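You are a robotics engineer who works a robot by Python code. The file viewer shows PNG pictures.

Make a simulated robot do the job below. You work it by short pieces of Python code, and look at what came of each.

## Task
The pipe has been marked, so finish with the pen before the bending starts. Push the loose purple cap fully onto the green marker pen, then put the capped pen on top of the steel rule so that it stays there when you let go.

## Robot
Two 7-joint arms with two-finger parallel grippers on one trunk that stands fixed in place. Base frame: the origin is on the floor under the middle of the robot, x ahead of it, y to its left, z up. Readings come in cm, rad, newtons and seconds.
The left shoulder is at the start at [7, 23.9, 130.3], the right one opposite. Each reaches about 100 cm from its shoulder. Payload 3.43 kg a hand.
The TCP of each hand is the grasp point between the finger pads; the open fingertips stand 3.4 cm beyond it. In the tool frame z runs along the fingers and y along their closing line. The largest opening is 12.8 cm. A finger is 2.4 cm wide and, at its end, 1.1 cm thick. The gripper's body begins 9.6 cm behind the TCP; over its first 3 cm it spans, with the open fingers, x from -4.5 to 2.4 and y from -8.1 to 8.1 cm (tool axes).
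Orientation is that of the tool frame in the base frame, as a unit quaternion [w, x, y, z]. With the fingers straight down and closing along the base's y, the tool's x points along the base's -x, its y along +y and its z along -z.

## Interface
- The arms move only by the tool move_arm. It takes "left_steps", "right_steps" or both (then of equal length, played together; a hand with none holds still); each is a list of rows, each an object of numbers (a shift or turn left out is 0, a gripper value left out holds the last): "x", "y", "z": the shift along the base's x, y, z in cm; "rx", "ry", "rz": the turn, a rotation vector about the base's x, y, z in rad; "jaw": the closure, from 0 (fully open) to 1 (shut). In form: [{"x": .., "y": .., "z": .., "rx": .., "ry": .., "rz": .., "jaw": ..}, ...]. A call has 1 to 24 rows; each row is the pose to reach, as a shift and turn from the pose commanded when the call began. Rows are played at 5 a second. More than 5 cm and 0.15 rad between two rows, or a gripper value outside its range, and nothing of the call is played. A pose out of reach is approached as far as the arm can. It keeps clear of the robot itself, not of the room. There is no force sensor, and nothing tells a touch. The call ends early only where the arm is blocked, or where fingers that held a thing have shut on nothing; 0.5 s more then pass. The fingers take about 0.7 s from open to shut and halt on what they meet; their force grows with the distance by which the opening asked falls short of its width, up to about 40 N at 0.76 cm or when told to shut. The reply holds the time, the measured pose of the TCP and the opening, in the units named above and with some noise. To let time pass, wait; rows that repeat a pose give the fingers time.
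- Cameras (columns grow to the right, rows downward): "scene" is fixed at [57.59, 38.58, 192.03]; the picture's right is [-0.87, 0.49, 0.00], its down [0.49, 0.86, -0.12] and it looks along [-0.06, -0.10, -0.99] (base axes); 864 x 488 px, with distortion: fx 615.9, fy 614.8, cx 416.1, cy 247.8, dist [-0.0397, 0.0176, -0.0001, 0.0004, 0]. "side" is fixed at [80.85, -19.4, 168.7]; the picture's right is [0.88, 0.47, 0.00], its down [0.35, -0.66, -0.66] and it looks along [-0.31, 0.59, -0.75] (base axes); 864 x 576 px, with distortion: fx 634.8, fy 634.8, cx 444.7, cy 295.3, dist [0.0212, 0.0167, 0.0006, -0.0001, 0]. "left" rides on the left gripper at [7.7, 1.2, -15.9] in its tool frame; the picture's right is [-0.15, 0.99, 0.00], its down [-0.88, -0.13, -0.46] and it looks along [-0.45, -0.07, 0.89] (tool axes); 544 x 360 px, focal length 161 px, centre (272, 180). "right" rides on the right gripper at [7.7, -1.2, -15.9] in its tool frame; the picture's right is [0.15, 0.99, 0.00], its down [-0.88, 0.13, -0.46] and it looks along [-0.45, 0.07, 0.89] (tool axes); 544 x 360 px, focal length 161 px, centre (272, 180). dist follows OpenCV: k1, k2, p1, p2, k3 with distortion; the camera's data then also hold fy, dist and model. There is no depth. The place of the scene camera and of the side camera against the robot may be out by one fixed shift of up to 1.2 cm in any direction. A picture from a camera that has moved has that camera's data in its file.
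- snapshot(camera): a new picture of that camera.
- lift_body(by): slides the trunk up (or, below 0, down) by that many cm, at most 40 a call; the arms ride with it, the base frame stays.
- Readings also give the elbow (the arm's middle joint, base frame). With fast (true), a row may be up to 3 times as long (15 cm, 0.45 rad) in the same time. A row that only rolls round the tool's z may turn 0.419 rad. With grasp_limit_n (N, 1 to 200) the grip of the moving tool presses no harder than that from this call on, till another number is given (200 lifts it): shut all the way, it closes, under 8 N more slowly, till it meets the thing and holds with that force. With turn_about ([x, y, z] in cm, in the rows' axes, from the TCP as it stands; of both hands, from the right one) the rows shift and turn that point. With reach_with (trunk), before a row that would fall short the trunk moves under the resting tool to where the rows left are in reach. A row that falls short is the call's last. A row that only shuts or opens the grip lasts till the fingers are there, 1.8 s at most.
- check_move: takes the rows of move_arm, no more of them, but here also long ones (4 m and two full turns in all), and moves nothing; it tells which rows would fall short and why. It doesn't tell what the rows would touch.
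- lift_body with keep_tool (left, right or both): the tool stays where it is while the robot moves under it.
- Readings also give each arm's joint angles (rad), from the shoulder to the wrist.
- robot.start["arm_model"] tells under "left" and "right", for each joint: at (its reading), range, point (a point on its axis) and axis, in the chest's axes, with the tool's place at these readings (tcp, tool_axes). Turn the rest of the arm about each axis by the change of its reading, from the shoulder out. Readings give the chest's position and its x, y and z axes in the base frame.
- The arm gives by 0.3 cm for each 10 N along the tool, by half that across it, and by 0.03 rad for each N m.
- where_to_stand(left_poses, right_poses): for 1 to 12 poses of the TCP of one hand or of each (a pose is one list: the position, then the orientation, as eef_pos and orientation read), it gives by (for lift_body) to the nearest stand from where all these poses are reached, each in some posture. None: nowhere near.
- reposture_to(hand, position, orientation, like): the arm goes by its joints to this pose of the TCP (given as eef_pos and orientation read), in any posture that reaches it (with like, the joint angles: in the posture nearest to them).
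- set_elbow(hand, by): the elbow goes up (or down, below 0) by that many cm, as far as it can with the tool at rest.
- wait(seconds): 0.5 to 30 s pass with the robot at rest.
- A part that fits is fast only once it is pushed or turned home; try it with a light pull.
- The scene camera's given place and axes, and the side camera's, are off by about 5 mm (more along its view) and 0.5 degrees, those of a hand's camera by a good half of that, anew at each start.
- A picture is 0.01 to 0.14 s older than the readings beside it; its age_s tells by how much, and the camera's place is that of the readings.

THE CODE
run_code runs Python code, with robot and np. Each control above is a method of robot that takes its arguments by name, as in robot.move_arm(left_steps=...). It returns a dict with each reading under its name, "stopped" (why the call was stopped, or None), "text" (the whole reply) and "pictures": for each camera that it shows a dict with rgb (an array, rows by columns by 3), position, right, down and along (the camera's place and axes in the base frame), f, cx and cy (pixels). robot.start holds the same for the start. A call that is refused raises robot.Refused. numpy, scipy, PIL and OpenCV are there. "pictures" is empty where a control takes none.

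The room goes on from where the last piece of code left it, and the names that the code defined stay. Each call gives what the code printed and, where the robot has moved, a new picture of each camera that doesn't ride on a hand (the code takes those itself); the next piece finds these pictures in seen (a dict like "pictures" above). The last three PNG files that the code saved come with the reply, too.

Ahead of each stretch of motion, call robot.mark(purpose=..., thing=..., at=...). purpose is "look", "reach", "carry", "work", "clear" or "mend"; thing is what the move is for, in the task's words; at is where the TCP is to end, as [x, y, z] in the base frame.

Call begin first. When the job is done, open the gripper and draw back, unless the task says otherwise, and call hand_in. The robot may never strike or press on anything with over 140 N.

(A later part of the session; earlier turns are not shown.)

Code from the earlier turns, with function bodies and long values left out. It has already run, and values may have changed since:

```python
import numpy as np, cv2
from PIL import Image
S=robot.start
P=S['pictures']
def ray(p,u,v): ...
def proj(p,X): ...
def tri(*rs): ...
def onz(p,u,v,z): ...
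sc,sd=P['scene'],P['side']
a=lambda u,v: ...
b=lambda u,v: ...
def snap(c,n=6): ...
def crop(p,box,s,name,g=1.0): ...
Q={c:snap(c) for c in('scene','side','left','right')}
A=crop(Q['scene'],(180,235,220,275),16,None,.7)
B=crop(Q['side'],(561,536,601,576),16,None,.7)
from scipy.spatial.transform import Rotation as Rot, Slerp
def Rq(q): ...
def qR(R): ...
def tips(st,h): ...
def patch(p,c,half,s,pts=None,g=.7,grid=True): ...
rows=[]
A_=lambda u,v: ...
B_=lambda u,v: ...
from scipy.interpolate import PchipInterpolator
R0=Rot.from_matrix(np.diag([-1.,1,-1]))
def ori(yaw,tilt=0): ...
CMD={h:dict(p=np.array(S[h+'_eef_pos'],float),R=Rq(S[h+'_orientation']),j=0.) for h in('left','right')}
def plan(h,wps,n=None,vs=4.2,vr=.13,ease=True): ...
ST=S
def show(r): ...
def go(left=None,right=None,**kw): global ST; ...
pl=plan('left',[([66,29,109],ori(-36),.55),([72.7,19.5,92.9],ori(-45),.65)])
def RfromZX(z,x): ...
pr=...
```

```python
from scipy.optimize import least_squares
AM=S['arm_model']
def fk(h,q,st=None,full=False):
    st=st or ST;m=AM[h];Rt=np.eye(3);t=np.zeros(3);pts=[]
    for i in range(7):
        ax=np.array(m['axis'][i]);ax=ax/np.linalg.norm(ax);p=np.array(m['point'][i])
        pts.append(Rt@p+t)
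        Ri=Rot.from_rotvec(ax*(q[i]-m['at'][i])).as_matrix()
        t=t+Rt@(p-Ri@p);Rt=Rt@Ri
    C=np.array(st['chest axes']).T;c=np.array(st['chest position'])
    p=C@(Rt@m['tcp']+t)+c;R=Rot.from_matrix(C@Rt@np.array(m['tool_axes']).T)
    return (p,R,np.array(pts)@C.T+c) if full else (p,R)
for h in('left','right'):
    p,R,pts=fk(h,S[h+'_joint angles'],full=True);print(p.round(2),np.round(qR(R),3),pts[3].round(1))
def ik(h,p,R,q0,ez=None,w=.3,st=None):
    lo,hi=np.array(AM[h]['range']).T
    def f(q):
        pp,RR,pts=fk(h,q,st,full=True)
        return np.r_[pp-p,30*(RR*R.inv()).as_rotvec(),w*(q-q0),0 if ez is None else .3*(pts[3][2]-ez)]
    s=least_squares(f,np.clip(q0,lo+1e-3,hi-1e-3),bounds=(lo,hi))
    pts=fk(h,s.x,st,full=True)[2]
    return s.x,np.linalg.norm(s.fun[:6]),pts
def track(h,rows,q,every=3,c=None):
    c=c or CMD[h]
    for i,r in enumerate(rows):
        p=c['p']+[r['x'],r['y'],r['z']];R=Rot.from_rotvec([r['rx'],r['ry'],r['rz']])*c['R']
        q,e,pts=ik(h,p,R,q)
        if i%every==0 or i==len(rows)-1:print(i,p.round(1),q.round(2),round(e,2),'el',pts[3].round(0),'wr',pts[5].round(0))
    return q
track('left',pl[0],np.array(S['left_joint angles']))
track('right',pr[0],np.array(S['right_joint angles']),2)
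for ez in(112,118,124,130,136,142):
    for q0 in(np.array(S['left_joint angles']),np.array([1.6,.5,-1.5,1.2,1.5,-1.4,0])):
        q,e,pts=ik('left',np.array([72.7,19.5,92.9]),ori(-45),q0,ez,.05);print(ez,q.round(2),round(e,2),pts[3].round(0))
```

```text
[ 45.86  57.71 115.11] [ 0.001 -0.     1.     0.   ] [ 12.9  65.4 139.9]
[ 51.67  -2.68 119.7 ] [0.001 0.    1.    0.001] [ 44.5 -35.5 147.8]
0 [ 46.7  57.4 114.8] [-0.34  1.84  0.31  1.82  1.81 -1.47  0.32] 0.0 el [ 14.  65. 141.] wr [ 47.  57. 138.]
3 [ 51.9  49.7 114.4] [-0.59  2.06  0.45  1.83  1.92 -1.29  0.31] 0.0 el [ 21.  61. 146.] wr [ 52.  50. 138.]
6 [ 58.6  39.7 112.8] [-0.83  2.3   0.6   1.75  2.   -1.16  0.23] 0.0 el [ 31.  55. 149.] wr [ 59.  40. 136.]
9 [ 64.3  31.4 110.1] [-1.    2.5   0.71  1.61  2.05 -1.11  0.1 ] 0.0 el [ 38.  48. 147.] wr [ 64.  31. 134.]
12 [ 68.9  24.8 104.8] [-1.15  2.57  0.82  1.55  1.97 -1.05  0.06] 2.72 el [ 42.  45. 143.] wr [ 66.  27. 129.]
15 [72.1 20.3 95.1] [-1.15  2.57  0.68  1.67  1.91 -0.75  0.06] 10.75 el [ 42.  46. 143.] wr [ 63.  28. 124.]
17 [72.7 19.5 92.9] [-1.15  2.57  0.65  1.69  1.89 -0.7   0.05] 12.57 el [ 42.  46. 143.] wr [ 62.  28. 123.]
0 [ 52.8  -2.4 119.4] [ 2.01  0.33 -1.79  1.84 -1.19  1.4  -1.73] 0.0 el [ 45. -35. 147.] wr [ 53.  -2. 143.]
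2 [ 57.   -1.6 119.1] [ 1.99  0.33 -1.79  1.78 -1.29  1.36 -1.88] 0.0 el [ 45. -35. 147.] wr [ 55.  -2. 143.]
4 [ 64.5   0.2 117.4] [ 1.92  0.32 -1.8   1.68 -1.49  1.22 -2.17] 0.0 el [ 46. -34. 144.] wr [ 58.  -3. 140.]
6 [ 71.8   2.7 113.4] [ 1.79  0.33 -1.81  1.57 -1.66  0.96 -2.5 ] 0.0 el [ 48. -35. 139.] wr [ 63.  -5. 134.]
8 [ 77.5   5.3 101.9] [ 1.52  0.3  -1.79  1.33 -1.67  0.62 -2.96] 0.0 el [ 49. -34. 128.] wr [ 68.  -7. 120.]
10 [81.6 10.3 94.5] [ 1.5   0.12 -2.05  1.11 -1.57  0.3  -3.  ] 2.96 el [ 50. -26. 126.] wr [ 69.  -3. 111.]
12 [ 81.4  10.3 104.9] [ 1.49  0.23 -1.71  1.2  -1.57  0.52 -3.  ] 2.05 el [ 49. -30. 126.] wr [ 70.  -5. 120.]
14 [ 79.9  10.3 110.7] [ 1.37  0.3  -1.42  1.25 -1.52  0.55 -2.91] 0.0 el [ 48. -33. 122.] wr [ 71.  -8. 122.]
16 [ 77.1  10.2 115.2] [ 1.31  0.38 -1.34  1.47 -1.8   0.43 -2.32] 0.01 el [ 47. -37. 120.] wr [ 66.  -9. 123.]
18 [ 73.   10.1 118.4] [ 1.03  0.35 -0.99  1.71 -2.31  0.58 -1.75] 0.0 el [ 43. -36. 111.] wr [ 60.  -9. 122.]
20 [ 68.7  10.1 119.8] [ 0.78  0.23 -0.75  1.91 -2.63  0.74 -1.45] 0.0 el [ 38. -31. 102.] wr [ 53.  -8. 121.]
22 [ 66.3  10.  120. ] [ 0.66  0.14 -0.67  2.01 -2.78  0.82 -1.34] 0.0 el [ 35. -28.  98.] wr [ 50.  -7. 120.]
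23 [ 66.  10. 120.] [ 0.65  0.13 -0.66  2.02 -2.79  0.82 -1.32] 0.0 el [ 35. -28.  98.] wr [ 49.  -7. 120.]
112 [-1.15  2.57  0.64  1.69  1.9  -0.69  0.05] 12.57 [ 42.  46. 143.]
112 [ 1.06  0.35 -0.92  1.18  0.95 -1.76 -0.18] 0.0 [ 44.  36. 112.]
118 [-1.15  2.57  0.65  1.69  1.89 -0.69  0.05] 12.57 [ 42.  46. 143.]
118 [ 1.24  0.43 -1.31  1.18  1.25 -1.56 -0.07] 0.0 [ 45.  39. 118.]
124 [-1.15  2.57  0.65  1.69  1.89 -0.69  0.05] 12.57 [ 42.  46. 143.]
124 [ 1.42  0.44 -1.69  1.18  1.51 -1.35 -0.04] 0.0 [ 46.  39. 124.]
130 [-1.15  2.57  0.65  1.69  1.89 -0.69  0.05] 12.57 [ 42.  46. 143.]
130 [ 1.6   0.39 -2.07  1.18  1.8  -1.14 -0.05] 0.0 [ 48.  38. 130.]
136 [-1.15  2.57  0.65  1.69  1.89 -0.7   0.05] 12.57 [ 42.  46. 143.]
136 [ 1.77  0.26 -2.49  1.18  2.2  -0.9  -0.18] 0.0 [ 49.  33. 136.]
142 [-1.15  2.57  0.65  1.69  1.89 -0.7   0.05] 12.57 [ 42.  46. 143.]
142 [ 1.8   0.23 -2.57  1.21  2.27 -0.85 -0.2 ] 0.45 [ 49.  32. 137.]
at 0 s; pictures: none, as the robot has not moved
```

```python
q0=np.array(S['left_joint angles'])
for ez in(128,136):
    q1,e,pts=ik('left',np.array([72.5,19.7,103]),ori(-45),np.array([1.6,.5,-1.5,1.2,1.5,-1.4,0]),ez,.05);print(q1.round(2),e)
    for t in np.linspace(0,1,9):
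        p,R,pts=fk('left',q0+(q1-q0)*t,full=True);print('  ',p.round(0),R.apply([0,0,1]).round(2),pts[3].round(0))
FL=Rot.from_euler('z',180,degrees=True)
qr=np.array(S['right_joint angles'])
for flip in(0,1):
  for yaw,th in((45,35),(58,35),(58,45),(70,35)):
    Rg=ori(yaw,th)*(FL if flip else Rot.identity());G=np.array([82.3,11.5,92.3])-2*Rg.apply([0,0,1])
    qq=qr.copy();qq[6]=0 if flip else -2.7
    qg,e,pts=ik('right',G,Rg,qq,128,.05);print('flip',flip,yaw,th,qg.round(2),round(e,2),pts[3].round(0),pts[5].round(0))
    if yaw!=58: continue
    o_t=Rg.inv().apply([0,0,-1])
    for psi in(-45,-65,-90):
      for phi in(45,90):
        d=np.array([np.cos(np.radians(psi)),np.sin(np.radians(psi)),0]);n=np.array([-d[1],d[0],0])
        w=np.sin(np.radians(phi))*n+np.cos(np.radians(phi))*np.array([0,0,-1])
        z=-d*o_t[2]+w*abs(o_t[0]);Rm=RfromZX(z,-d*np.sign(o_t[0]))
        q,e,pts=ik('right',np.array([70,12,116.]),Rm,qg,128,.05)
        print('     ',psi,phi,q.round(2),round(e,2),'turn',round((Rm*Rg.inv()).magnitude(),2),pts[3].round(0),pts[5].round(0))
```

```text
[ 1.51  0.48 -1.56  1.26  1.53 -1.53 -0.01] 1.1272142562196162e-05
   [ 46.  58. 115.] [ 0.  0. -1.] [ 13.  65. 140.]
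   [ 44.  60. 110.] [ 0.02 -0.12 -0.99] [ 10.  67. 133.]
   [ 45.  59. 103.] [ 0.02 -0.25 -0.97] [ 11.  67. 126.]
   [48. 55. 98.] [ 0.01 -0.36 -0.93] [ 14.  65. 120.]
   [53. 48. 94.] [-0.04 -0.42 -0.91] [ 20.  62. 116.]
   [58. 39. 93.] [-0.09 -0.42 -0.9 ] [ 28.  58. 115.]
   [63. 31. 94.] [-0.12 -0.35 -0.93] [ 35.  53. 116.]
   [68. 24. 97.] [-0.1  -0.2  -0.97] [ 42.  47. 121.]
   [ 73.  20. 103.] [ 0. -0. -1.] [ 46.  41. 128.]
[ 1.75  0.43 -2.03  1.26  1.85 -1.26 -0.04] 0.00010452046232151745
   [ 46.  58. 115.] [ 0.  0. -1.] [ 13.  65. 140.]
   [ 44.  59. 109.] [ 0.02 -0.17 -0.98] [ 10.  67. 133.]
   [ 45.  56. 101.] [ 0.02 -0.34 -0.94] [ 11.  66. 126.]
   [49. 50. 96.] [-0.   -0.48 -0.88] [ 16.  65. 120.]
   [54. 41. 93.] [-0.06 -0.55 -0.84] [ 22.  61. 116.]
   [58. 32. 92.] [-0.13 -0.53 -0.84] [ 30.  57. 116.]
   [63. 25. 93.] [-0.17 -0.43 -0.89] [ 38.  52. 120.]
   [67. 20. 97.] [-0.13 -0.24 -0.96] [ 44.  46. 127.]
   [ 72.  20. 103.] [ 0.  0. -1.] [ 47.  39. 136.]
flip 0 45 35 [ 1.56 -0.03 -2.18  0.92 -1.27  0.48 -3.  ] 0.09 [ 50. -20. 128.] [ 72.   1. 113.]
flip 0 58 35 [ 1.53  0.06 -2.05  1.06 -1.53  0.49 -3.  ] 4.15 [ 50. -24. 127.] [ 70.  -0. 113.]
      -45 45 [ 1.52  0.18 -1.61  0.9  -0.43  1.18 -2.36] 0.0 turn 1.81 [ 50. -28. 128.] [ 77.  -8. 126.]
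      -45 90 [ 1.22  0.25 -1.19  1.07 -0.53  1.01 -3.  ] 1.8 turn 1.58 [ 47. -32. 117.] [ 74. -11. 118.]
      -65 45 [ 1.52  0.35 -1.61  1.33 -0.66  0.65 -1.97] 0.0 turn 1.98 [ 48. -36. 128.] [ 70. -10. 126.]
      -65 90 [ 1.27  0.42 -1.42  1.47 -0.41  0.36 -3.  ] 1.7 turn 1.65 [ 46. -38. 119.] [ 66. -11. 118.]
      -90 45 [ 1.52  0.42 -1.62  1.68 -2.02  0.38 -0.45] 0.0 turn 2.23 [ 47. -38. 128.] [ 60.  -7. 126.]
      -90 90 [ 1.54  0.4  -1.93  1.76 -0.75 -0.55 -2.41] 0.0 turn 1.81 [ 48. -38. 128.] [ 56.  -7. 116.]
flip 0 58 45 [ 1.53  0.09 -2.14  1.1  -1.5   0.24 -3.  ] 3.04 [ 50. -25. 127.] [ 69.  -3. 110.]
      -45 45 [ 1.51  0.26 -1.53  1.12 -0.71  0.98 -2.13] 0.0 turn 1.81 [ 49. -32. 128.] [ 73.  -8. 128.]
      -45 90 [ 1.24  0.36 -1.32  1.29 -0.45  0.68 -3.  ] 1.8 turn 1.58 [ 46. -36. 118.] [ 70. -12. 118.]
      -65 45 [ 1.51  0.37 -1.54  1.46 -1.15  0.6  -1.51] 0.0 turn 1.98 [ 48. -36. 128.] [ 66.  -8. 128.]
      -65 90 [ 1.54  0.41 -1.92  1.6  -1.68 -0.36 -1.5 ] 0.0 turn 1.65 [ 47. -38. 128.] [ 62. -10. 116.]
      -90 45 [ 1.51  0.38 -1.56  1.74 -2.22  0.65 -0.25] 0.0 turn 2.23 [ 48. -37. 128.] [ 58.  -5. 128.]
      -90 90 [ 1.54  0.35 -1.93  1.83 -0.5  -0.79 -2.63] 0.0 turn 1.81 [ 48. -36. 128.] [ 53.  -5. 116.]
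flip 0 70 35 [ 1.57  0.07 -2.16  1.17 -1.58  0.37 -3.  ] 8.18 [ 50. -24. 129.] [ 68.  -1. 112.]
flip 1 45 35 [ 1.56 -0.04 -2.2   0.91 -1.23  0.47  0.12] 0.0 [ 50. -20. 128.] [ 72.   1. 113.]
flip 1 58 35 [ 1.57 -0.08 -2.34  0.77 -0.59  0.51 -0.6 ] 0.0 [ 49. -18. 128.] [ 75.  -1. 113.]
      -45 45 [ 1.52  0.18 -1.61  0.9  -0.43  1.18  0.79] 0.0 turn 1.81 [ 50. -28. 128.] [ 77.  -8. 126.]
      -45 90 [ 1.55  0.23 -2.    1.04  0.46  1.03 -0.45] 0.0 turn 1.58 [ 49. -31. 128.] [ 74. -11. 116.]
      -65 45 [ 1.52  0.35 -1.61  1.33 -0.66  0.65  1.17] 0.0 turn 1.98 [ 48. -36. 128.] [ 70. -10. 126.]
      -65 90 [ 1.54  0.38 -1.93  1.44  0.82  0.49 -0.86] 0.0 turn 1.65 [ 48. -37. 128.] [ 66. -11. 116.]
      -90 45 [ 1.52  0.42 -1.62  1.68  1.12 -0.38 -0.45] 0.0 turn 2.23 [ 47. -38. 128.] [ 60.  -7. 126.]
      -90 90 [ 1.54  0.4  -1.93  1.76 -0.75 -0.55  0.73] 0.0 turn 1.81 [ 48. -38. 128.] [ 56.  -7. 116.]
flip 1 58 45 [ 1.57 -0.   -2.36  0.92 -0.27  0.27 -0.92] 0.0 [ 50. -21. 128.] [ 73.  -4. 110.]
      -45 45 [ 1.51  0.26 -1.53  1.12 -0.71  0.98  1.01] 0.0 turn 1.81 [ 49. -32. 128.] [ 73.  -8. 128.]
      -45 90 [ 1.54  0.33 -1.95  1.26  0.55  0.73 -0.58] 0.0 turn 1.58 [ 48. -35. 128.] [ 70. -12. 116.]
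      -65 45 [ 1.51  0.37 -1.54  1.46 -1.15  0.6   1.63] 0.0 turn 1.98 [ 48. -36. 128.] [ 66.  -8. 128.]
      -65 90 [ 1.54  0.41 -1.92  1.59  1.46  0.36 -1.5 ] 0.0 turn 1.65 [ 47. -38. 128.] [ 62. -10. 116.]
      -90 45 [ 1.51  0.38 -1.56  1.74  0.92 -0.65 -0.25] 0.0 turn 2.23 [ 48. -37. 128.] [ 58.  -5. 128.]
      -90 90 [ 1.54  0.35 -1.93  1.83 -0.5  -0.79  0.51] 0.0 turn 1.81 [ 48. -36. 128.] [ 53.  -5. 116.]
flip 1 70 35 [ 1.55 -0.16 -2.57  0.57 -0.04  0.7  -1.13] 0.25 [ 49. -15. 127.] [ 77.  -2. 113.]
at 0 s; pictures: none, as the robot has not moved
```

```python
pL=np.array([70.5,21.7,113.5])
q1,e,pts=ik('left',pL,ori(-45),np.array([1.6,.5,-1.5,1.2,1.5,-1.4,0]),134,.05);print(q1.round(2))
robot.mark(purpose='reach',thing='green marker pen',at=[72.6,19.6,92.8])
r=robot.reposture_to(hand='left',position=pL.tolist(),orientation=qR(ori(-45)),like=q1.tolist())
CMD['left'].update(p=pL,R=ori(-45));ST=r;show(r);print(r['text'])
S1=r;Q1={c:snap(c) for c in('scene','side','left','right')}
crop(Q1['left'],(92,0,452,240),4,'a.png',.8)
```

```text
[ 1.66  0.55 -1.55  1.35  1.63 -1.66  0.02]
stopped None t 7.0 chest [0.56, 0.09, 130.22]
left [70.6, 21.72, 113.58] cmd [ 70.5  21.7 113.5] rot err [ 0.001  0.002 -0.003] gap 12.79 elbow [44.78, 44.07, 135.08] [1.698, 0.56, -1.593, 1.382, 1.665, -1.634, 0.033]
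right [52.21, -2.44, 119.49] cmd [ 52.3   -2.46 119.43] rot err [ 0.     0.002 -0.   ] gap 12.79 elbow [44.58, -35.57, 147.62] [2.026, 0.344, -1.789, 1.873, -1.176, 1.4, -1.693]
clock: 7.0
left_eef_pos: [70.6, 21.72, 113.58]
left_orientation: [-0.001, 0.384, 0.923, 0.0]
left_finger_gap: 12.79
left_joint angles: [1.698, 0.56, -1.593, 1.382, 1.665, -1.634, 0.033]
left_elbow: [44.78, 44.07, 135.08]
right_eef_pos: [52.21, -2.44, 119.49]
right_orientation: [-0.001, 0.0, 1.0, -0.002]
right_finger_gap: 12.79
right_joint angles: [2.026, 0.344, -1.789, 1.873, -1.176, 1.4, -1.693]
right_elbow: [44.58, -35.57, 147.62]
trunk travel left (down, up): [-78.3, 15.7]
chest position: [0.56, 0.09, 130.22]
chest axes: [[1.0, 0.0, -0.0047], [0.0, 1.0, -0.0006], [0.0047, 0.0006, 1.0]]
at 7 s; pictures: scene, side, a.png
```

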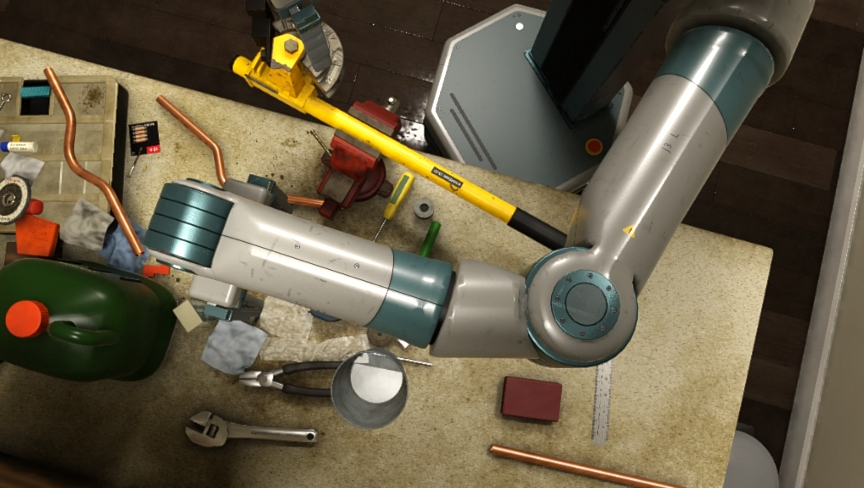

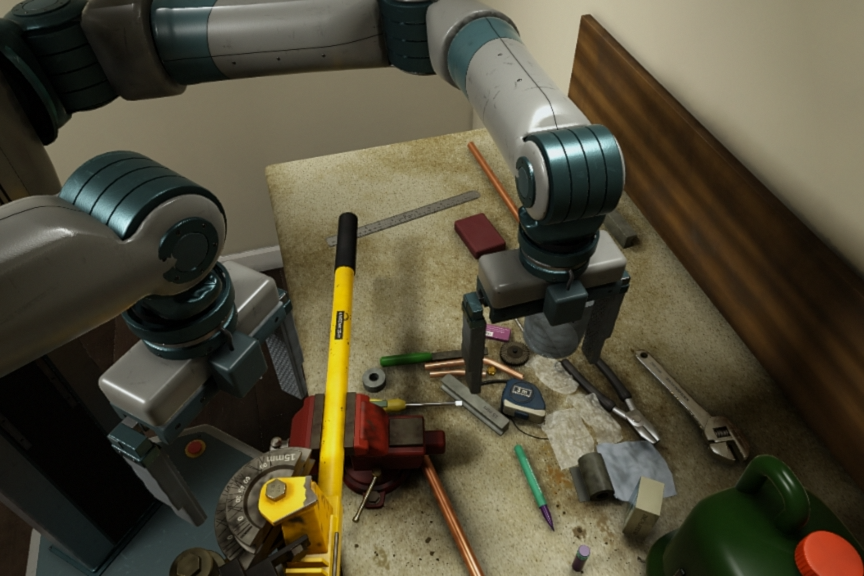

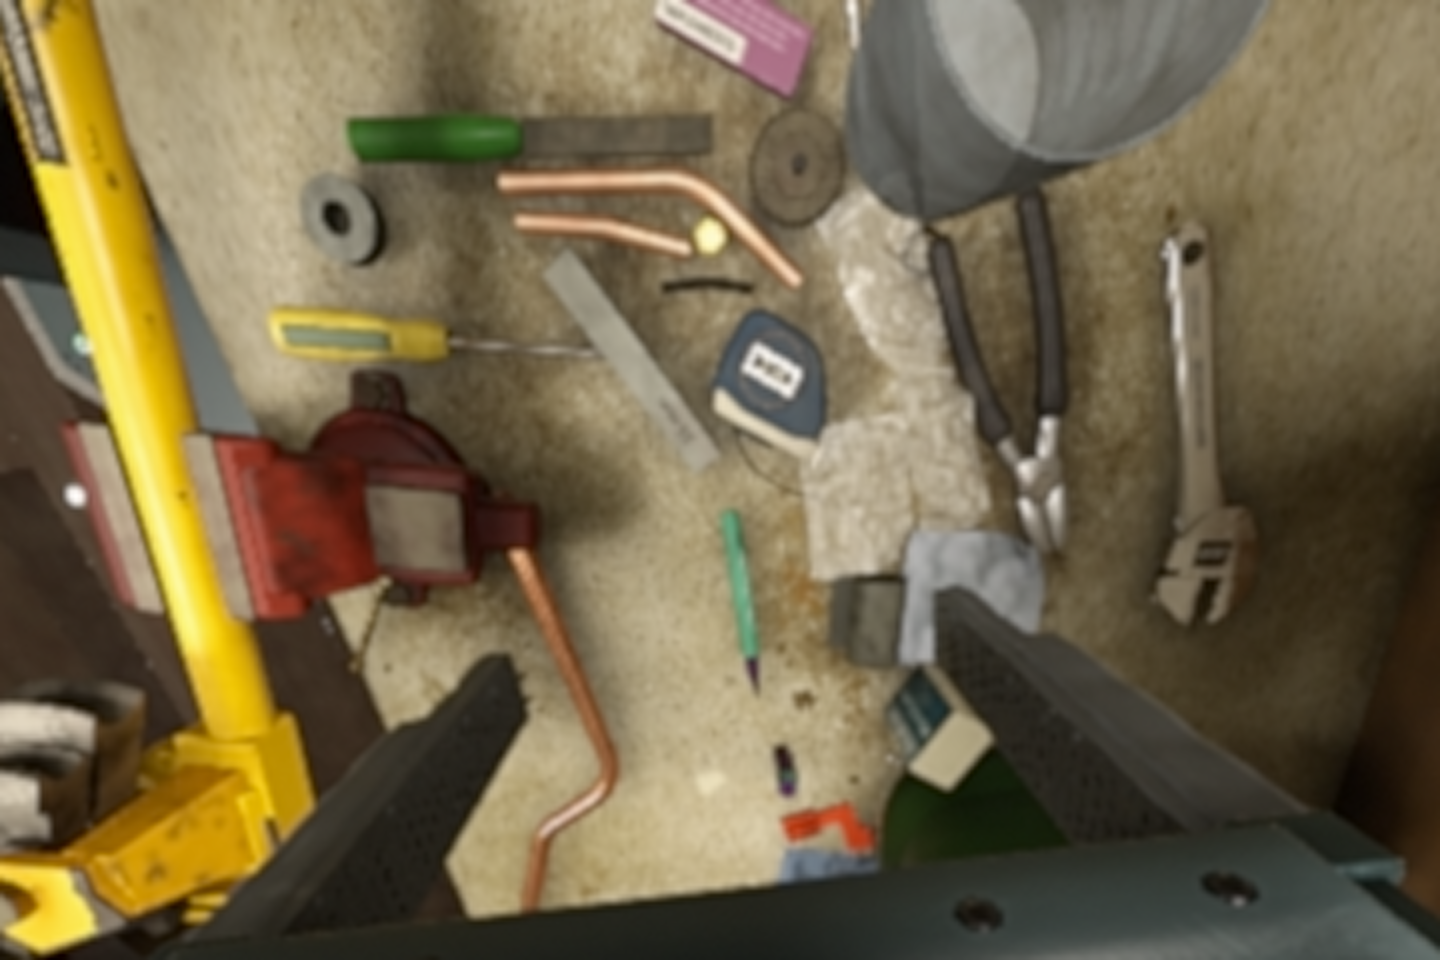

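```python
Image.fromarray(np.hstack([crop(q['scene'],(225,300,445,460),3,None,.8) for q in(Q,Q1)])).save('a.png')
Image.fromarray(np.hstack([crop(q['side'],(490,240,690,460),3,None,.7) for q in(Q,Q1)])).save('b.png')
crop(Q1['left'],(0,0,544,360),2,'c.png',.8)
print(onz(sc,381,389,89.3),onz(sc,376.5,378,89.3))
```

```text
[68.17 45.57 89.3 ] [67.95 43.65 89.3 ]
at 7 s; pictures: a.png, b.png, c.png
```

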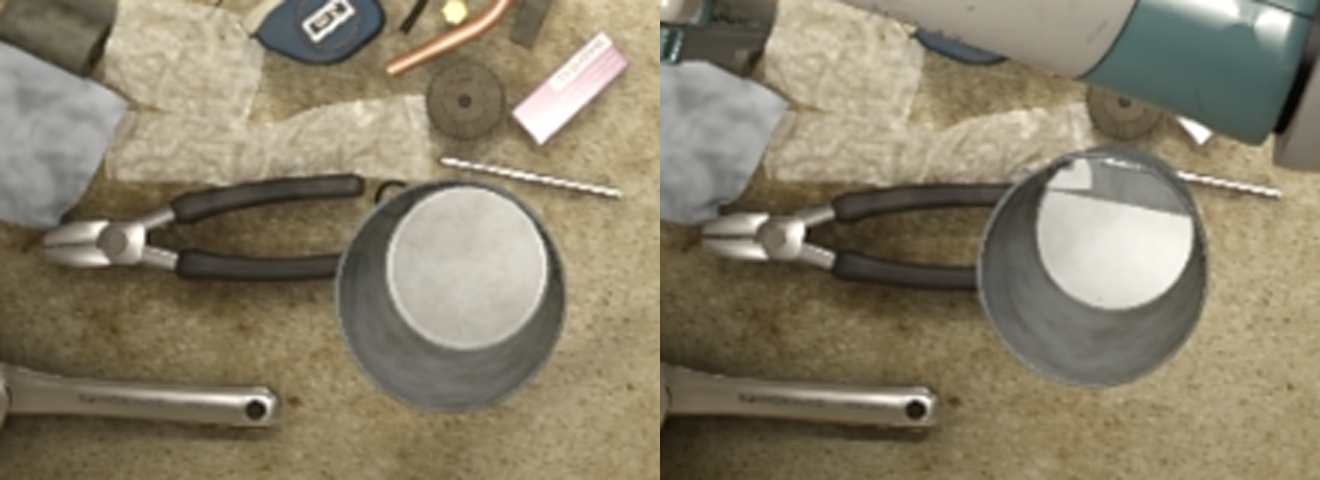

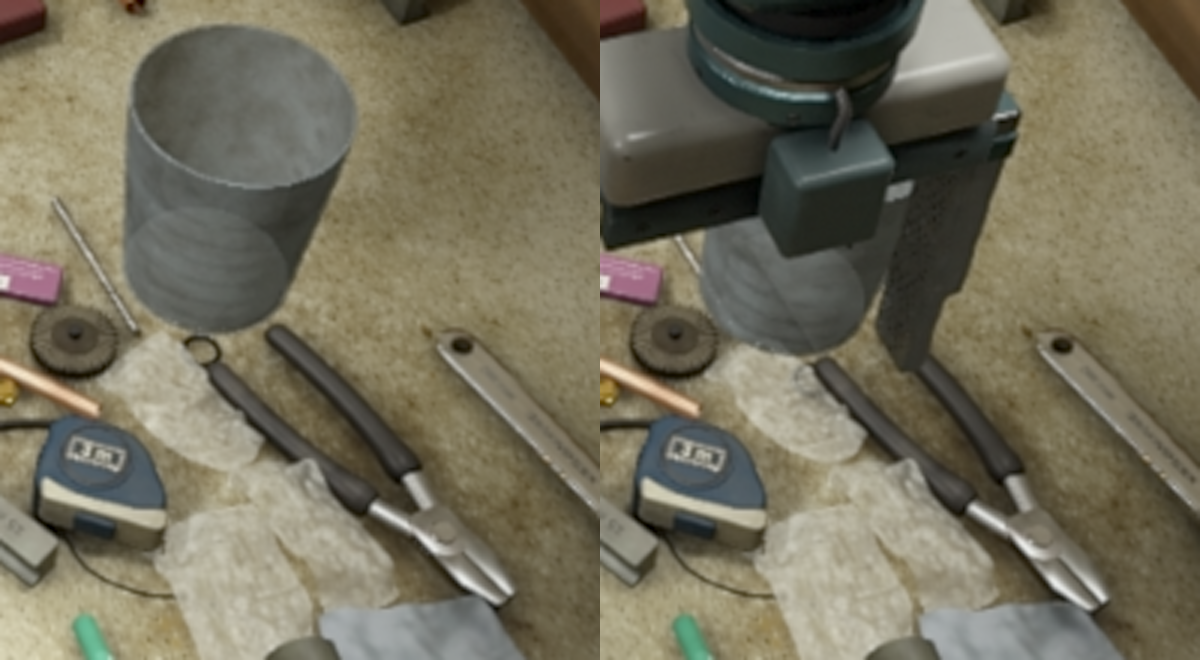

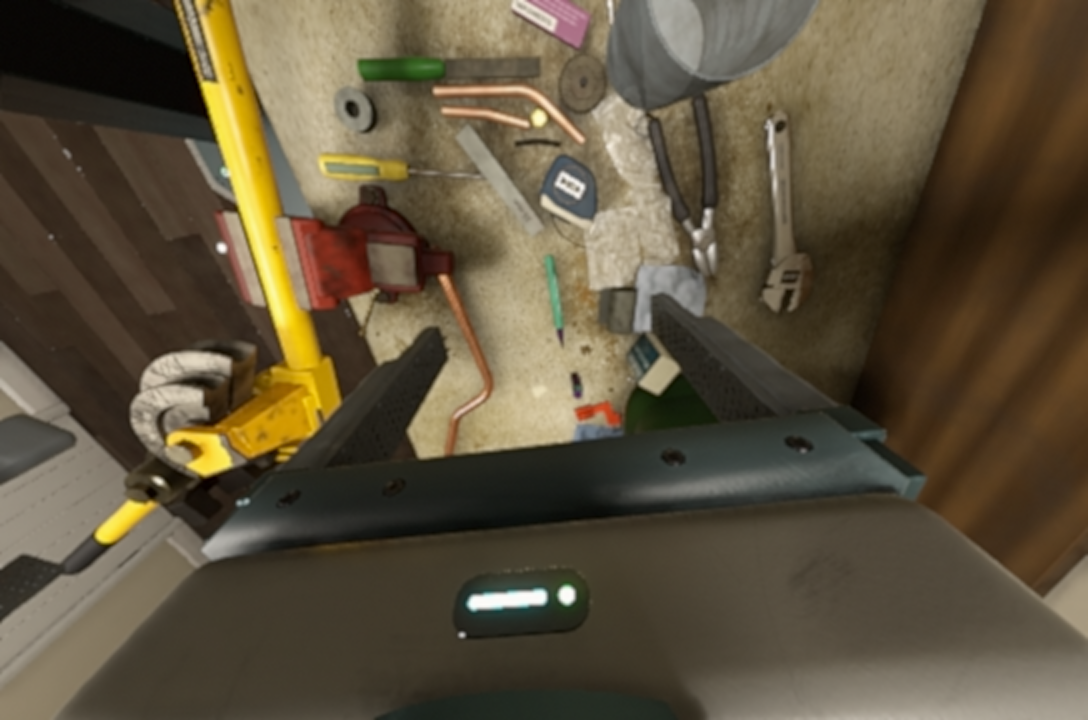

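```python
CAL={c:np.zeros(6) for c in('scene','side','left','right')}
def cor(p,c,x=None):
    x=CAL[c] if x is None else x
    M=np.stack([p['right'],p['down'],p['along']],1);U,_,V=np.linalg.svd(M);M=U@V
    M2=M@Rot.from_rotvec(x[3:]).as_matrix();q=dict(p)
    q.update(position=p['position']+M@x[:3],right=M2[:,0],down=M2[:,1],along=M2[:,2]);return q
def rect(p,z,xr,yr,res):
    xs=np.arange(*xr,res);ys=np.arange(*yr,res);X,Y=np.meshgrid(xs,ys,indexing='ij')
    uv=proj(p,np.stack([X.ravel(),Y.ravel(),np.full(X.size,z)],1)).reshape(*X.shape,2).astype(np.float32)
    return cv2.remap(np.asarray(p['rgb'],np.float32),uv[...,0],uv[...,1],cv2.INTER_CUBIC)
ims=[rect(p,89.3,(50,95),(-5,45),.1) for p in(Q['scene'],Q['side'],Q1['left'])]
ims2=[rect(p,89.,(15,60),(35,85),.1) for p in(Q['scene'],Q1['side'],Q['left'])]
Image.fromarray(np.clip(np.vstack([np.hstack(ims),np.hstack(ims2)]),0,255).astype(np.uint8)).save('a.png')
T=tips(S1,'left');r=[]
for c in('side','left'):
    for s in(-1,1):
        q=proj(Q1[c],T[s]);r.append(patch(Q1[c],q.mean(0),18,10,q))
T=tips(S1,'right');r2=[]
for c in('side','right'):
    for s in(-1,1):
        q=proj(Q1[c],T[s]);r2.append(patch(Q1[c],q.mean(0),18,10,q))
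q=proj(Q1['scene'],T[1]);r2[0]=patch(Q1['scene'],q.mean(0),18,10,q)
Image.fromarray(np.vstack([np.hstack(r),np.hstack(r2)])).save('b.png')
```

```text
at 7 s; pictures: a.png, b.png
```

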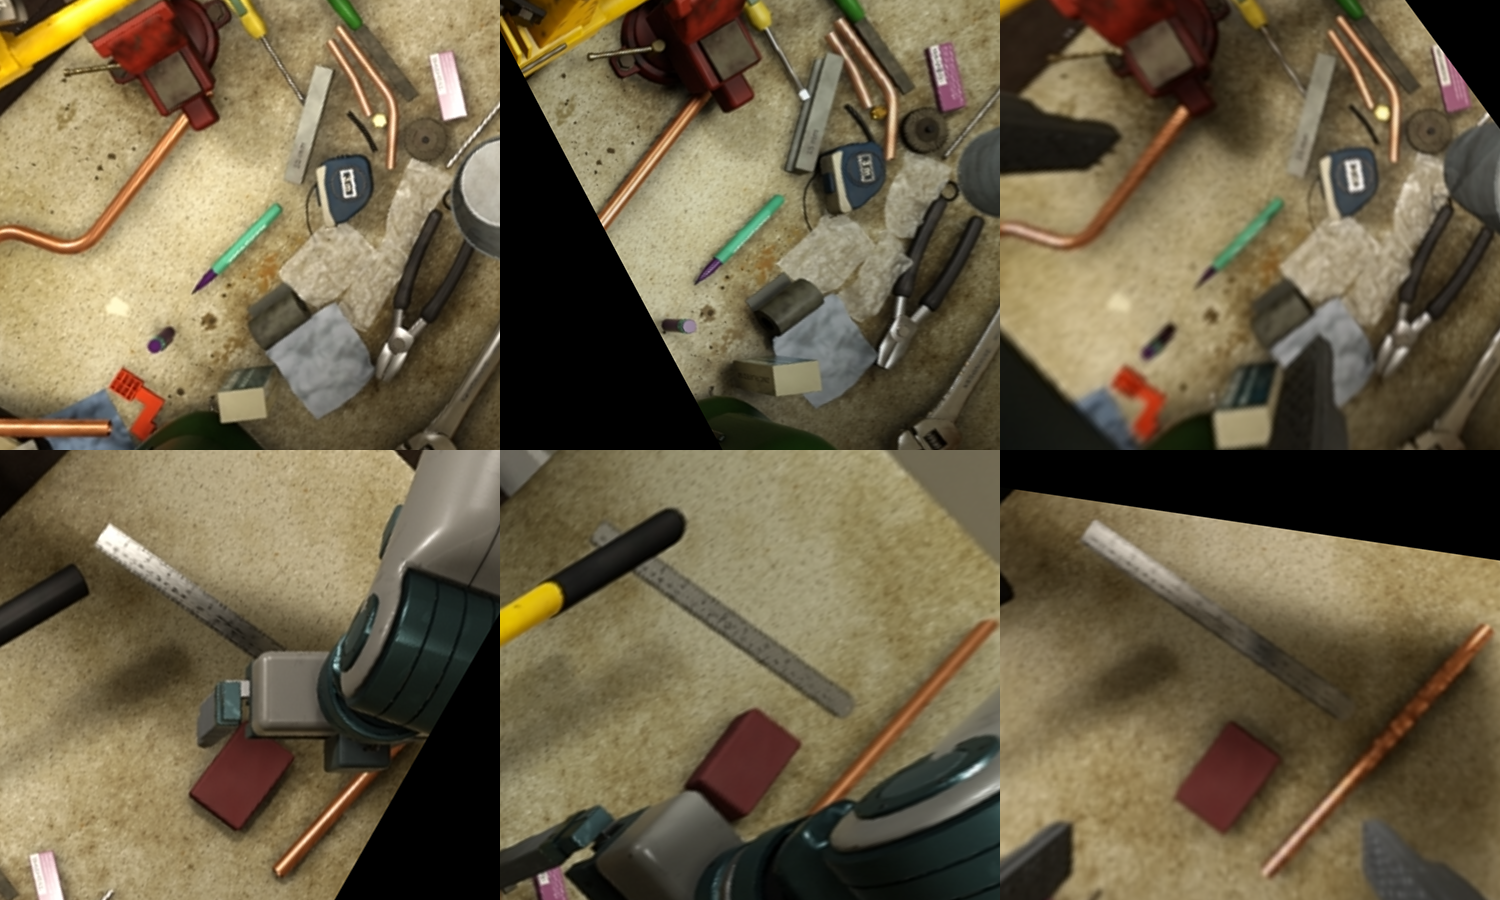

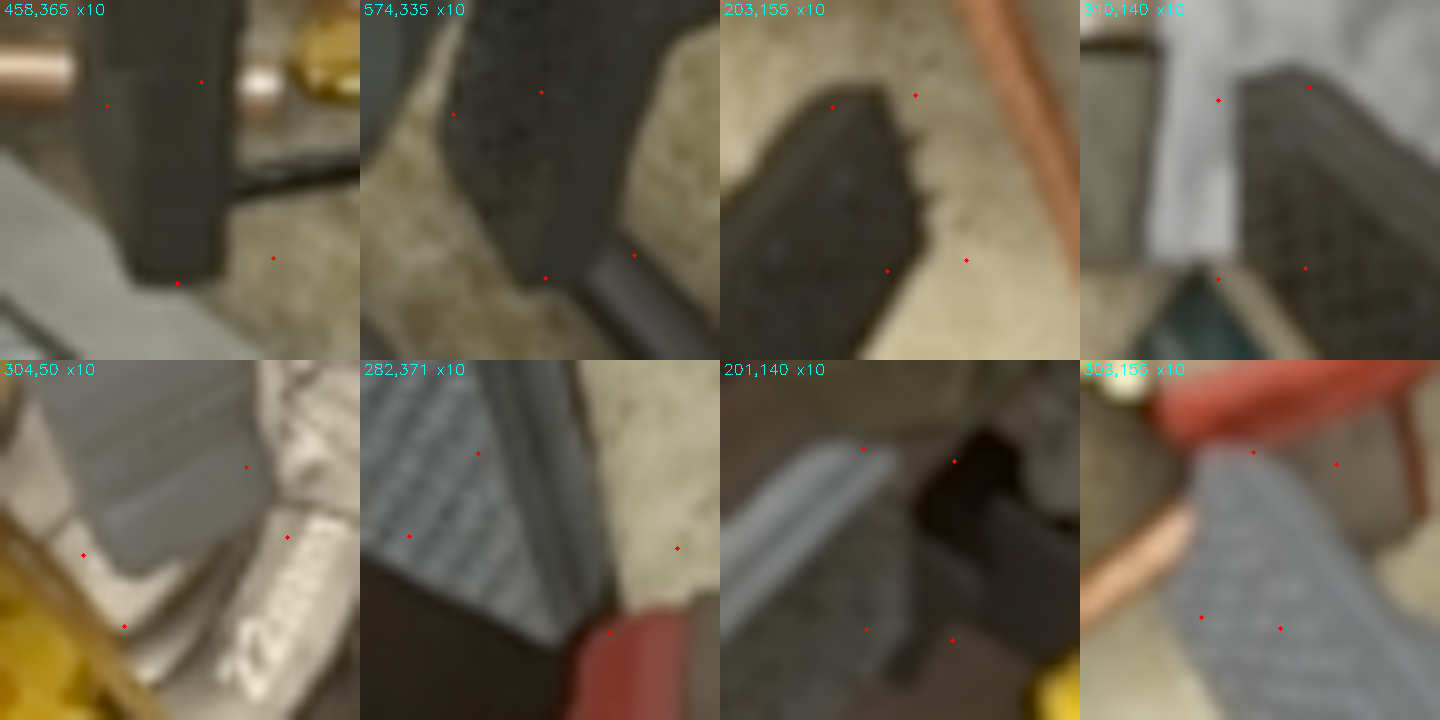

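```python
robot.mark(purpose='reach',thing='green marker pen',at=[73.2,19.5,92.8])
pl=plan('left',[([72.8,19.9,104],None,.55),([73.2,19.5,97.5],None,.65)],n=7)
print(robot.check_move(left_steps=pl[0])['text'])
S2=go(left=pl);Q2={c:snap(c) for c in('scene','side','left','right')}
crop(Q2['left'],(92,0,452,240),4,'a.png',.8)
T=tips(S2,'left');r=[]
for c in('side','left'):
    for s in(-1,1):
        q=proj(Q2[c],T[s]);r.append(patch(Q2[c],q.mean(0),18,10,q))
Image.fromarray(np.hstack(r)).save('b.png')
```

```text
every row is in reach
stopped None t 9.0 chest [0.57, 0.07, 130.17]
left [73.17, 19.3, 97.65] cmd [73.2 19.5 97.5] rot err [ 0.003  0.003 -0.003] gap 4.38 elbow [46.55, 40.25, 126.55] [1.492, 0.464, -1.672, 1.236, 1.545, -1.419, -0.012]
right [52.2, -2.46, 119.5] cmd [ 52.3   -2.46 119.43] rot err [ 0.     0.002 -0.   ] gap 12.79 elbow [44.53, -35.42, 147.68] [2.028, 0.344, -1.787, 1.873, -1.176, 1.401, -1.693]
at 9 s; pictures: scene, side, a.png, b.png
```

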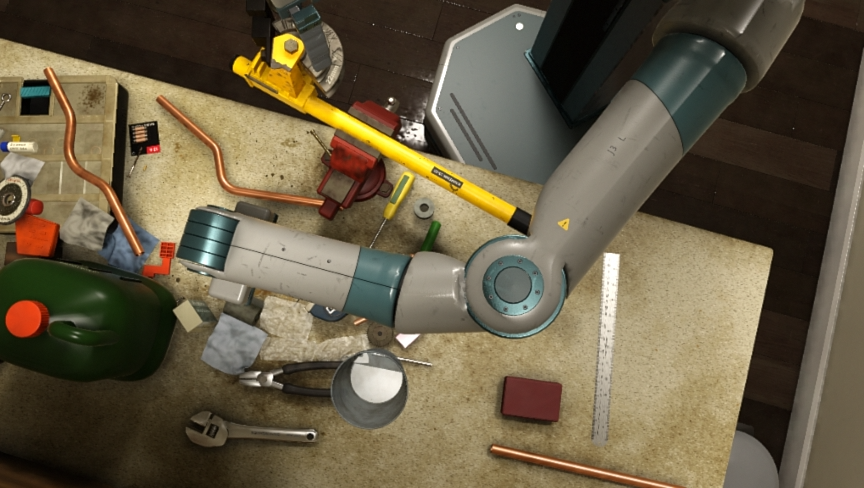

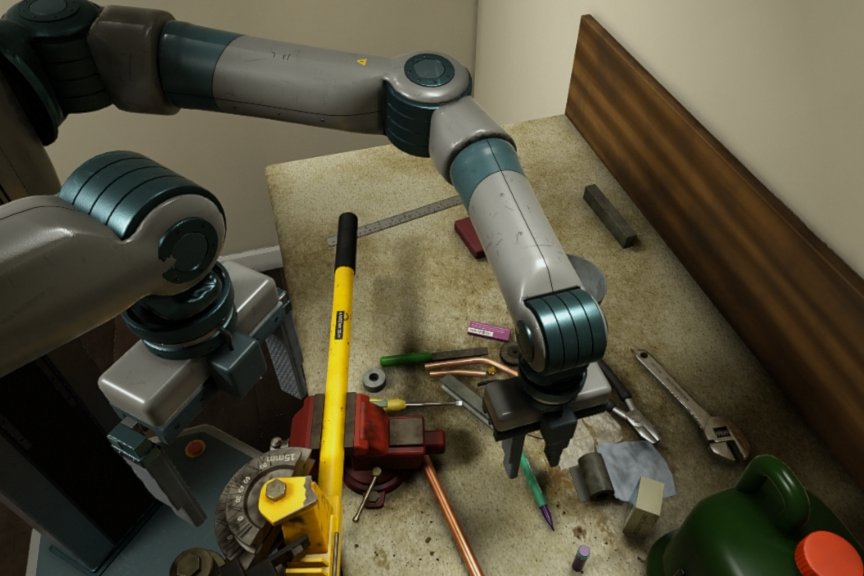

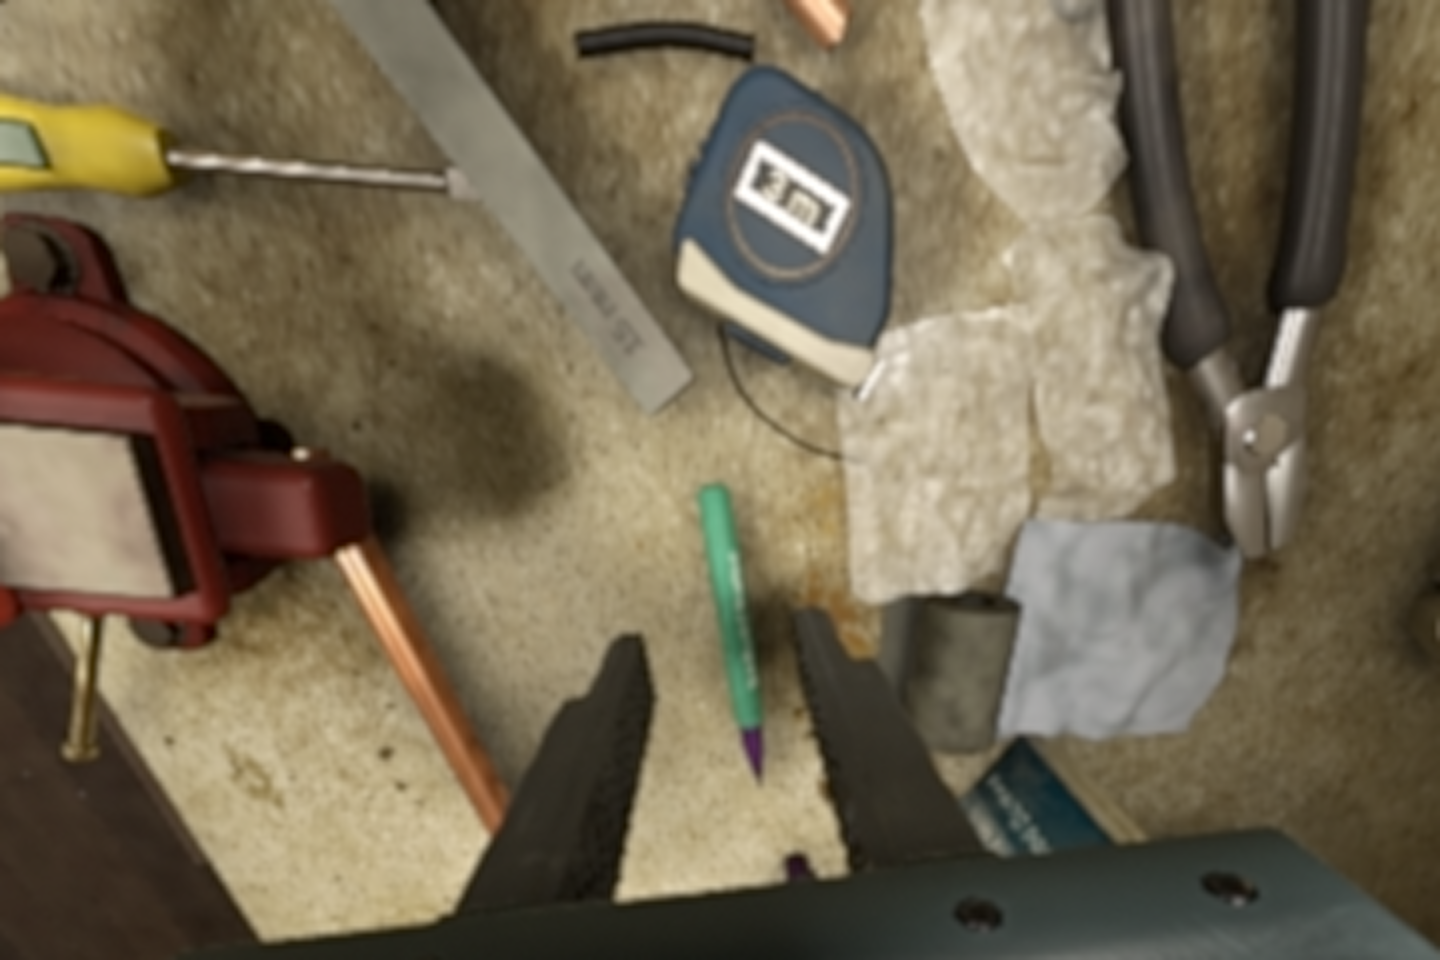

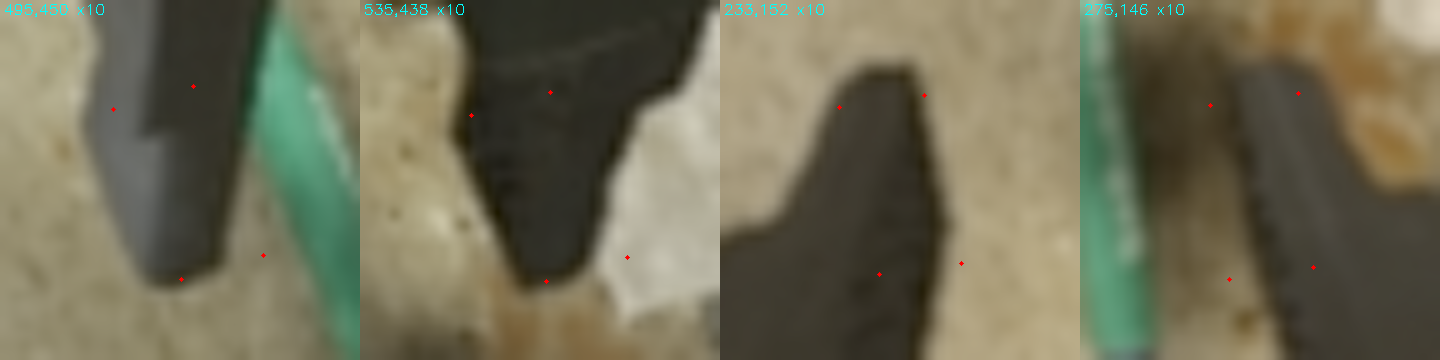

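```python
def tablemask(im):
    b=cv2.GaussianBlur(im,(0,0),1.5)+1e-3
    return (b[...,1]/b[...,0]>.72)&(b[...,1]/b[...,0]<1.03)&(b[...,2]/b[...,0]<.83)&(b[...,2]/b[...,0]>.25)&(b[...,0]>45)
def bp(im,s1,s2):
    g=np.log(np.clip(im.mean(2),5,300));return cv2.GaussianBlur(g,(0,0),s1)-cv2.GaussianBlur(g,(0,0),s2)
def match(pa,ca,pb,cb,z,xr,yr,s1=1.5,s2=5,half=20,srch=14,thr=.5,step=25):
    res=.1;A=cor(pa,ca);B=cor(pb,cb);Ia=rect(A,z,xr,yr,res);Ib=rect(B,z,xr,yr,res)
    m=tablemask(Ia)&tablemask(Ib);ga=bp(Ia,s1,s2);gb=bp(Ib,s1,s2);out=[];k=half+srch
    for i in range(k,ga.shape[0]-k,step):
        for j in range(k,ga.shape[1]-k,step):
            hh=half+5
            if m[i-hh:i+hh,j-hh:j+hh].mean()<.985:continue
            c=cv2.matchTemplate(gb[i-k:i+k+1,j-k:j+k+1],ga[i-half:i+half+1,j-half:j+half+1],cv2.TM_CCOEFF_NORMED)
            u,v=np.unravel_index(c.argmax(),c.shape)
            if c[u,v]<thr or min(u,v)==0 or max(u,v)==2*srch:continue
            du=.5*(c[u-1,v]-c[u+1,v])/(c[u-1,v]-2*c[u,v]+c[u+1,v]);dv=.5*(c[u,v-1]-c[u,v+1])/(c[u,v-1]-2*c[u,v]+c[u,v+1])
            X=np.array([xr[0]+i*res,yr[0]+j*res,z]);Y=X+[(u+du-srch)*res,(v+dv-srch)*res,0]
            out.append((*proj(A,X)[0],*proj(B,Y)[0]))
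    print(ca,cb,len(out));return (pa,ca,pb,cb,np.array(out))
def onzv(p,uv,z):
    K=np.array([[p['f'],0,p['cx']],[0,p.get('fy',p['f']),p['cy']],[0,0,1]],float)
    n=cv2.undistortPoints(np.ascontiguousarray(uv,float).reshape(-1,1,2),K,np.array(p.get('dist',np.zeros(5)),float))[:,0]
    d=n[:,:1]*p['right']+n[:,1:]*p['down']+p['along'];return p['position']+d*((z-p['position'][2])/d[:,2:])
FT=[]
def ft(p,c,st,h,s,x,y,uv,w=1):FT.append((p,c,st,h,s,x,y,np.array(uv),w))
for s,x,uv in[(-1,1,(252,157.8)),(-1,-1,(255.5,174)),(1,1,(289.3,152))]:ft(Q2['left'],'left',S2,'left',s,x,0,uv)
for s,x,uv in[(-1,1,(219,162.7)),(-1,-1,(223.5,178)),(1,1,(325.2,146.8)),(1,-1,(325.3,163.5))]:ft(Q1['left'],'left',S1,'left',s,x,0,uv)
for s,x,uv in[(-1,1,(218.8,148.3)),(1,1,(319.5,162.5)),(1,-1,(315.7,178.2))]:ft(Q1['right'],'right',S1,'right',s,x,0,uv)
for s,x,y,uv in[(-1,-1,1,(509.3,478.7)),(-1,-1,0,(516.7,476.5)),(-1,1,1,(502.7,462)),(1,1,0,(543.7,451)),(1,-1,0,(551,467)),(1,-1,1,(557.7,464.7))]:ft(Q2['side'],'side',S2,'left',s,x,y,uv)
for s,x,y,uv in[(-1,-1,.5,(475.2,393.3)),(1,-1,0,(589.7,364)),(1,1,0,(581.5,348))]:ft(Q1['side'],'side',S1,'left',s,x,y,uv)
for s,x,y,uv in[(-1,1,1,(449.5,158)),(-1,-1,1,(463,162.3)),(1,1,0,(489.2,112.2)),(1,-1,0,(502.7,116.2))]:ft(Q['side'],'side',S,'left',s,x,y,uv)
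for s,x,y,uv in[(-1,-1,1,(197.5,525.7)),(-1,-1,0,(207.3,516)),(1,-1,0,(301.3,399.2))]:ft(Q['side'],'side',S,'right',s,x,y,uv,.6)
names=['scene','side','left','right'];Z0=89.2
PTS={}
def ba(MM):
    global Z0,XB
    def f(x,det=False):
        C={n:x[6*i:6*i+6] for i,n in enumerate(names)};z=x[24];sh=x[25:28];e,wd,th,zz=x[28:32];R=[];D=[]
        for pa,ca,pb,cb,m in MM:
            if len(m)==0:continue
            d=(onzv(cor(pa,ca,C[ca]),m[:,:2],z)-onzv(cor(pb,cb,C[cb]),m[:,2:],z))[:,:2]
            R.append(d.ravel()/.06*min(1,(25/len(m))**.5));D.append((ca,cb,np.median(np.abs(d),0).round(3),np.median(d,0).round(3)))
        for p,c,st,h,s,xx,y,uv,w in FT:
            X=Rq(st[h+'_orientation']).apply([xx*(1.2+wd),s*(st[h+'_finger_gap']/2+e+y*(1+th)),3.4+zz])+st[h+'_eef_pos']
            d=proj(cor(p,c,C[c]),X)[0]-uv;R.append(d*w/.8);D.append((c,h,d.round(1)))
        for n in names:
            if n in('scene','side'):
                M=np.stack([P[n]['right'],P[n]['down'],P[n]['along']],1);R.append((C[n][:3]-M.T@sh)/[.4,.4,1.]);R.append(C[n][3:]/.008)
            else:R.append(C[n][:3]/[.25,.25,.5]);R.append(C[n][3:]/.005)
        R+= [sh/.6,np.array([e/.1,wd/.1,th/.1,zz/.05])]
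        return D if det else np.concatenate(R)
    x0=np.r_[np.concatenate([CAL[n] for n in names]),Z0,np.zeros(7)]
    s=least_squares(f,x0,loss='soft_l1',f_scale=1.5,x_scale='jac');XB=s.x
    for i,n in enumerate(names):CAL[n]=s.x[6*i:6*i+6];print(n,CAL[n].round(4))
    Z0=s.x[24];print('z',Z0,'+-',np.sqrt(np.linalg.inv(s.jac.T@s.jac)[24,24]),s.x[25:].round(2))
    return f(s.x,True)
for it in range(2):
    MM=[match(Q['scene'],'scene',Q['side'],'side',Z0,(40,100),(-10,60),1.2,4),
    match(Q2['scene'],'scene',Q1['side'],'side',Z0,(0,55),(35,90),1.8,6),
    match(Q['scene'],'scene',Q1['left'],'left',Z0,(45,100),(-10,60),1.8,6),
    match(Q['scene'],'scene',Q2['left'],'left',Z0,(52,90),(-5,40),1.3,5,half=14,step=12),
    match(Q['side'],'side',Q2['left'],'left',Z0,(52,90),(-5,40),1.3,5,half=14,step=12),
    match(Q2['scene'],'scene',Q['left'],'left',Z0,(15,70),(25,90),1.8,6),
    match(Q['scene'],'scene',Q['right'],'right',Z0,(20,90),(-25,60),2.5,8)]
    D=ba(MM)
for d in D:print(d)
sc,sd=cor(Q['scene'],'scene'),cor(Q['side'],'side');l2=cor(Q2['left'],'left');L_=lambda u,v:(92+u/4-.5,v/4-.5)
for n,p1,p2,p3 in [('tip',a(436,228),b(385,607),L_(760,787)),('joint',a(567,260),b(320,455),L_(749,727)),('end',a(934,362),b(165,93),L_(711,483)),('captop',a(176,198),b(567,722),None),('capbot',a(252,222),b(524,822),None)]:
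    print(n,tri(ray(sc,*p1),ray(sd,*p2)),tri(ray(sc,*p1),ray(sd,*p2),ray(l2,*p3)) if p3 else '')
```

```text
scene side 69
scene side 94
scene left 63
scene left 160
side left 76
scene left 62
scene right 88
scene [ 1.6480e-01 -2.3650e-01  1.7087e+00  6.0000e-04 -3.8000e-03 -7.5000e-03]
side [ 0.0866  0.2394  0.3937  0.0043  0.0042 -0.0061]
left [ 3.260e-02  3.464e-01  6.679e-01  1.100e-03  6.000e-04 -1.800e-03]
right [ 4.375e-01  1.767e-01 -1.781e-01 -3.000e-04  5.600e-03 -2.600e-03]
z 89.88103404320417 +- 0.07508642160633755 [-0.09 -0.05 -0.36  0.1  -0.06 -0.    0.  ]
scene side 68
scene side 104
scene left 56
scene left 159
side left 72
scene left 64
scene right 81
scene [ 1.2940e-01 -1.7460e-01  1.7397e+00  1.2000e-03 -3.5000e-03 -7.3000e-03]
side [ 0.0979  0.2529  0.4341  0.0045  0.0043 -0.0059]
left [ 2.200e-02  3.326e-01  6.679e-01  1.000e-04  6.000e-04 -1.800e-03]
right [ 0.4546  0.1562 -0.1648 -0.0008  0.0057 -0.0021]
z 89.91167058392503 +- 0.07509291558146068 [-0.06 -0.03 -0.38  0.1  -0.06 -0.01  0.  ]
('scene', 'side', array([0.011, 0.008]), array([-0.004,  0.006]))
('scene', 'side', array([0.01 , 0.012]), array([-0.006,  0.   ]))
('scene', 'left', array([0.03 , 0.081]), array([0.025, 0.064]))
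('scene', 'left', array([0.033, 0.045]), array([-0.016, -0.029]))
('side', 'left', array([0.018, 0.029]), array([-0.001, -0.007]))
('scene', 'left', array([0.026, 0.019]), array([-0.002, -0.004]))
('scene', 'right', array([0.037, 0.024]), array([0.012, 0.009]))
('left', 'left', array([-0.6,  0.4]))
('left', 'left', array([-0.5,  0.9]))
('left', 'left', array([-0.6,  0.9]))
('left', 'left', array([ 0.5, -1.4]))
('left', 'left', array([ 1.1, -0.4]))
('left', 'left', array([ 0.5, -0.6]))
('left', 'left', array([0.3, 0.4]))
('right', 'right', array([0.1, 0.4]))
('right', 'right', array([1.1, 0.7]))
('right', 'right', array([0.1, 0.6]))
('side', 'left', array([-0.9,  0.6]))
('side', 'left', array([-0.9,  0.7]))
('side', 'left', array([-0.7,  1.1]))
('side', 'left', array([-0.9,  0.6]))
('side', 'left', array([-1.1,  0.4]))
('side', 'left', array([-0.6,  0.6]))
('side', 'left', array([ 0.3, -0.8]))
('side', 'left', array([-0.2, -0.5]))
('side', 'left', array([-0.7, -0.1]))
('side', 'left', array([ 0.1, -0. ]))
('side', 'left', array([0.3, 0.1]))
('side', 'left', array([ 0.3, -0.1]))
('side', 'left', array([-0.3, -0.4]))
('side', 'right', array([ 1.6, -0.1]))
('side', 'right', array([ 0.3, -0.9]))
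('side', 'right', array([ 0.6, -1.2]))
tip (array([78.83, 14.5 , 90.5 ]), [0.02, 0.02]) (array([78.82, 14.51, 90.4 ]), [0.06, 0.02, 0.05])
joint (array([76.45, 16.73, 90.77]), [0.0, 0.0]) (array([76.47, 16.7 , 90.88]), [0.06, 0.03, 0.06])
end (array([70.15, 23.  , 90.59]), [0.05, 0.05]) (array([70.14, 22.99, 90.6 ]), [0.04, 0.06, 0.03])
captop (array([82.73, 12.12, 94.98]), [0.03, 0.03]) 
capbot (array([82.78, 12.08, 89.78]), [0.02, 0.02])
at 9 s; pictures: none, as the robot has not moved
```

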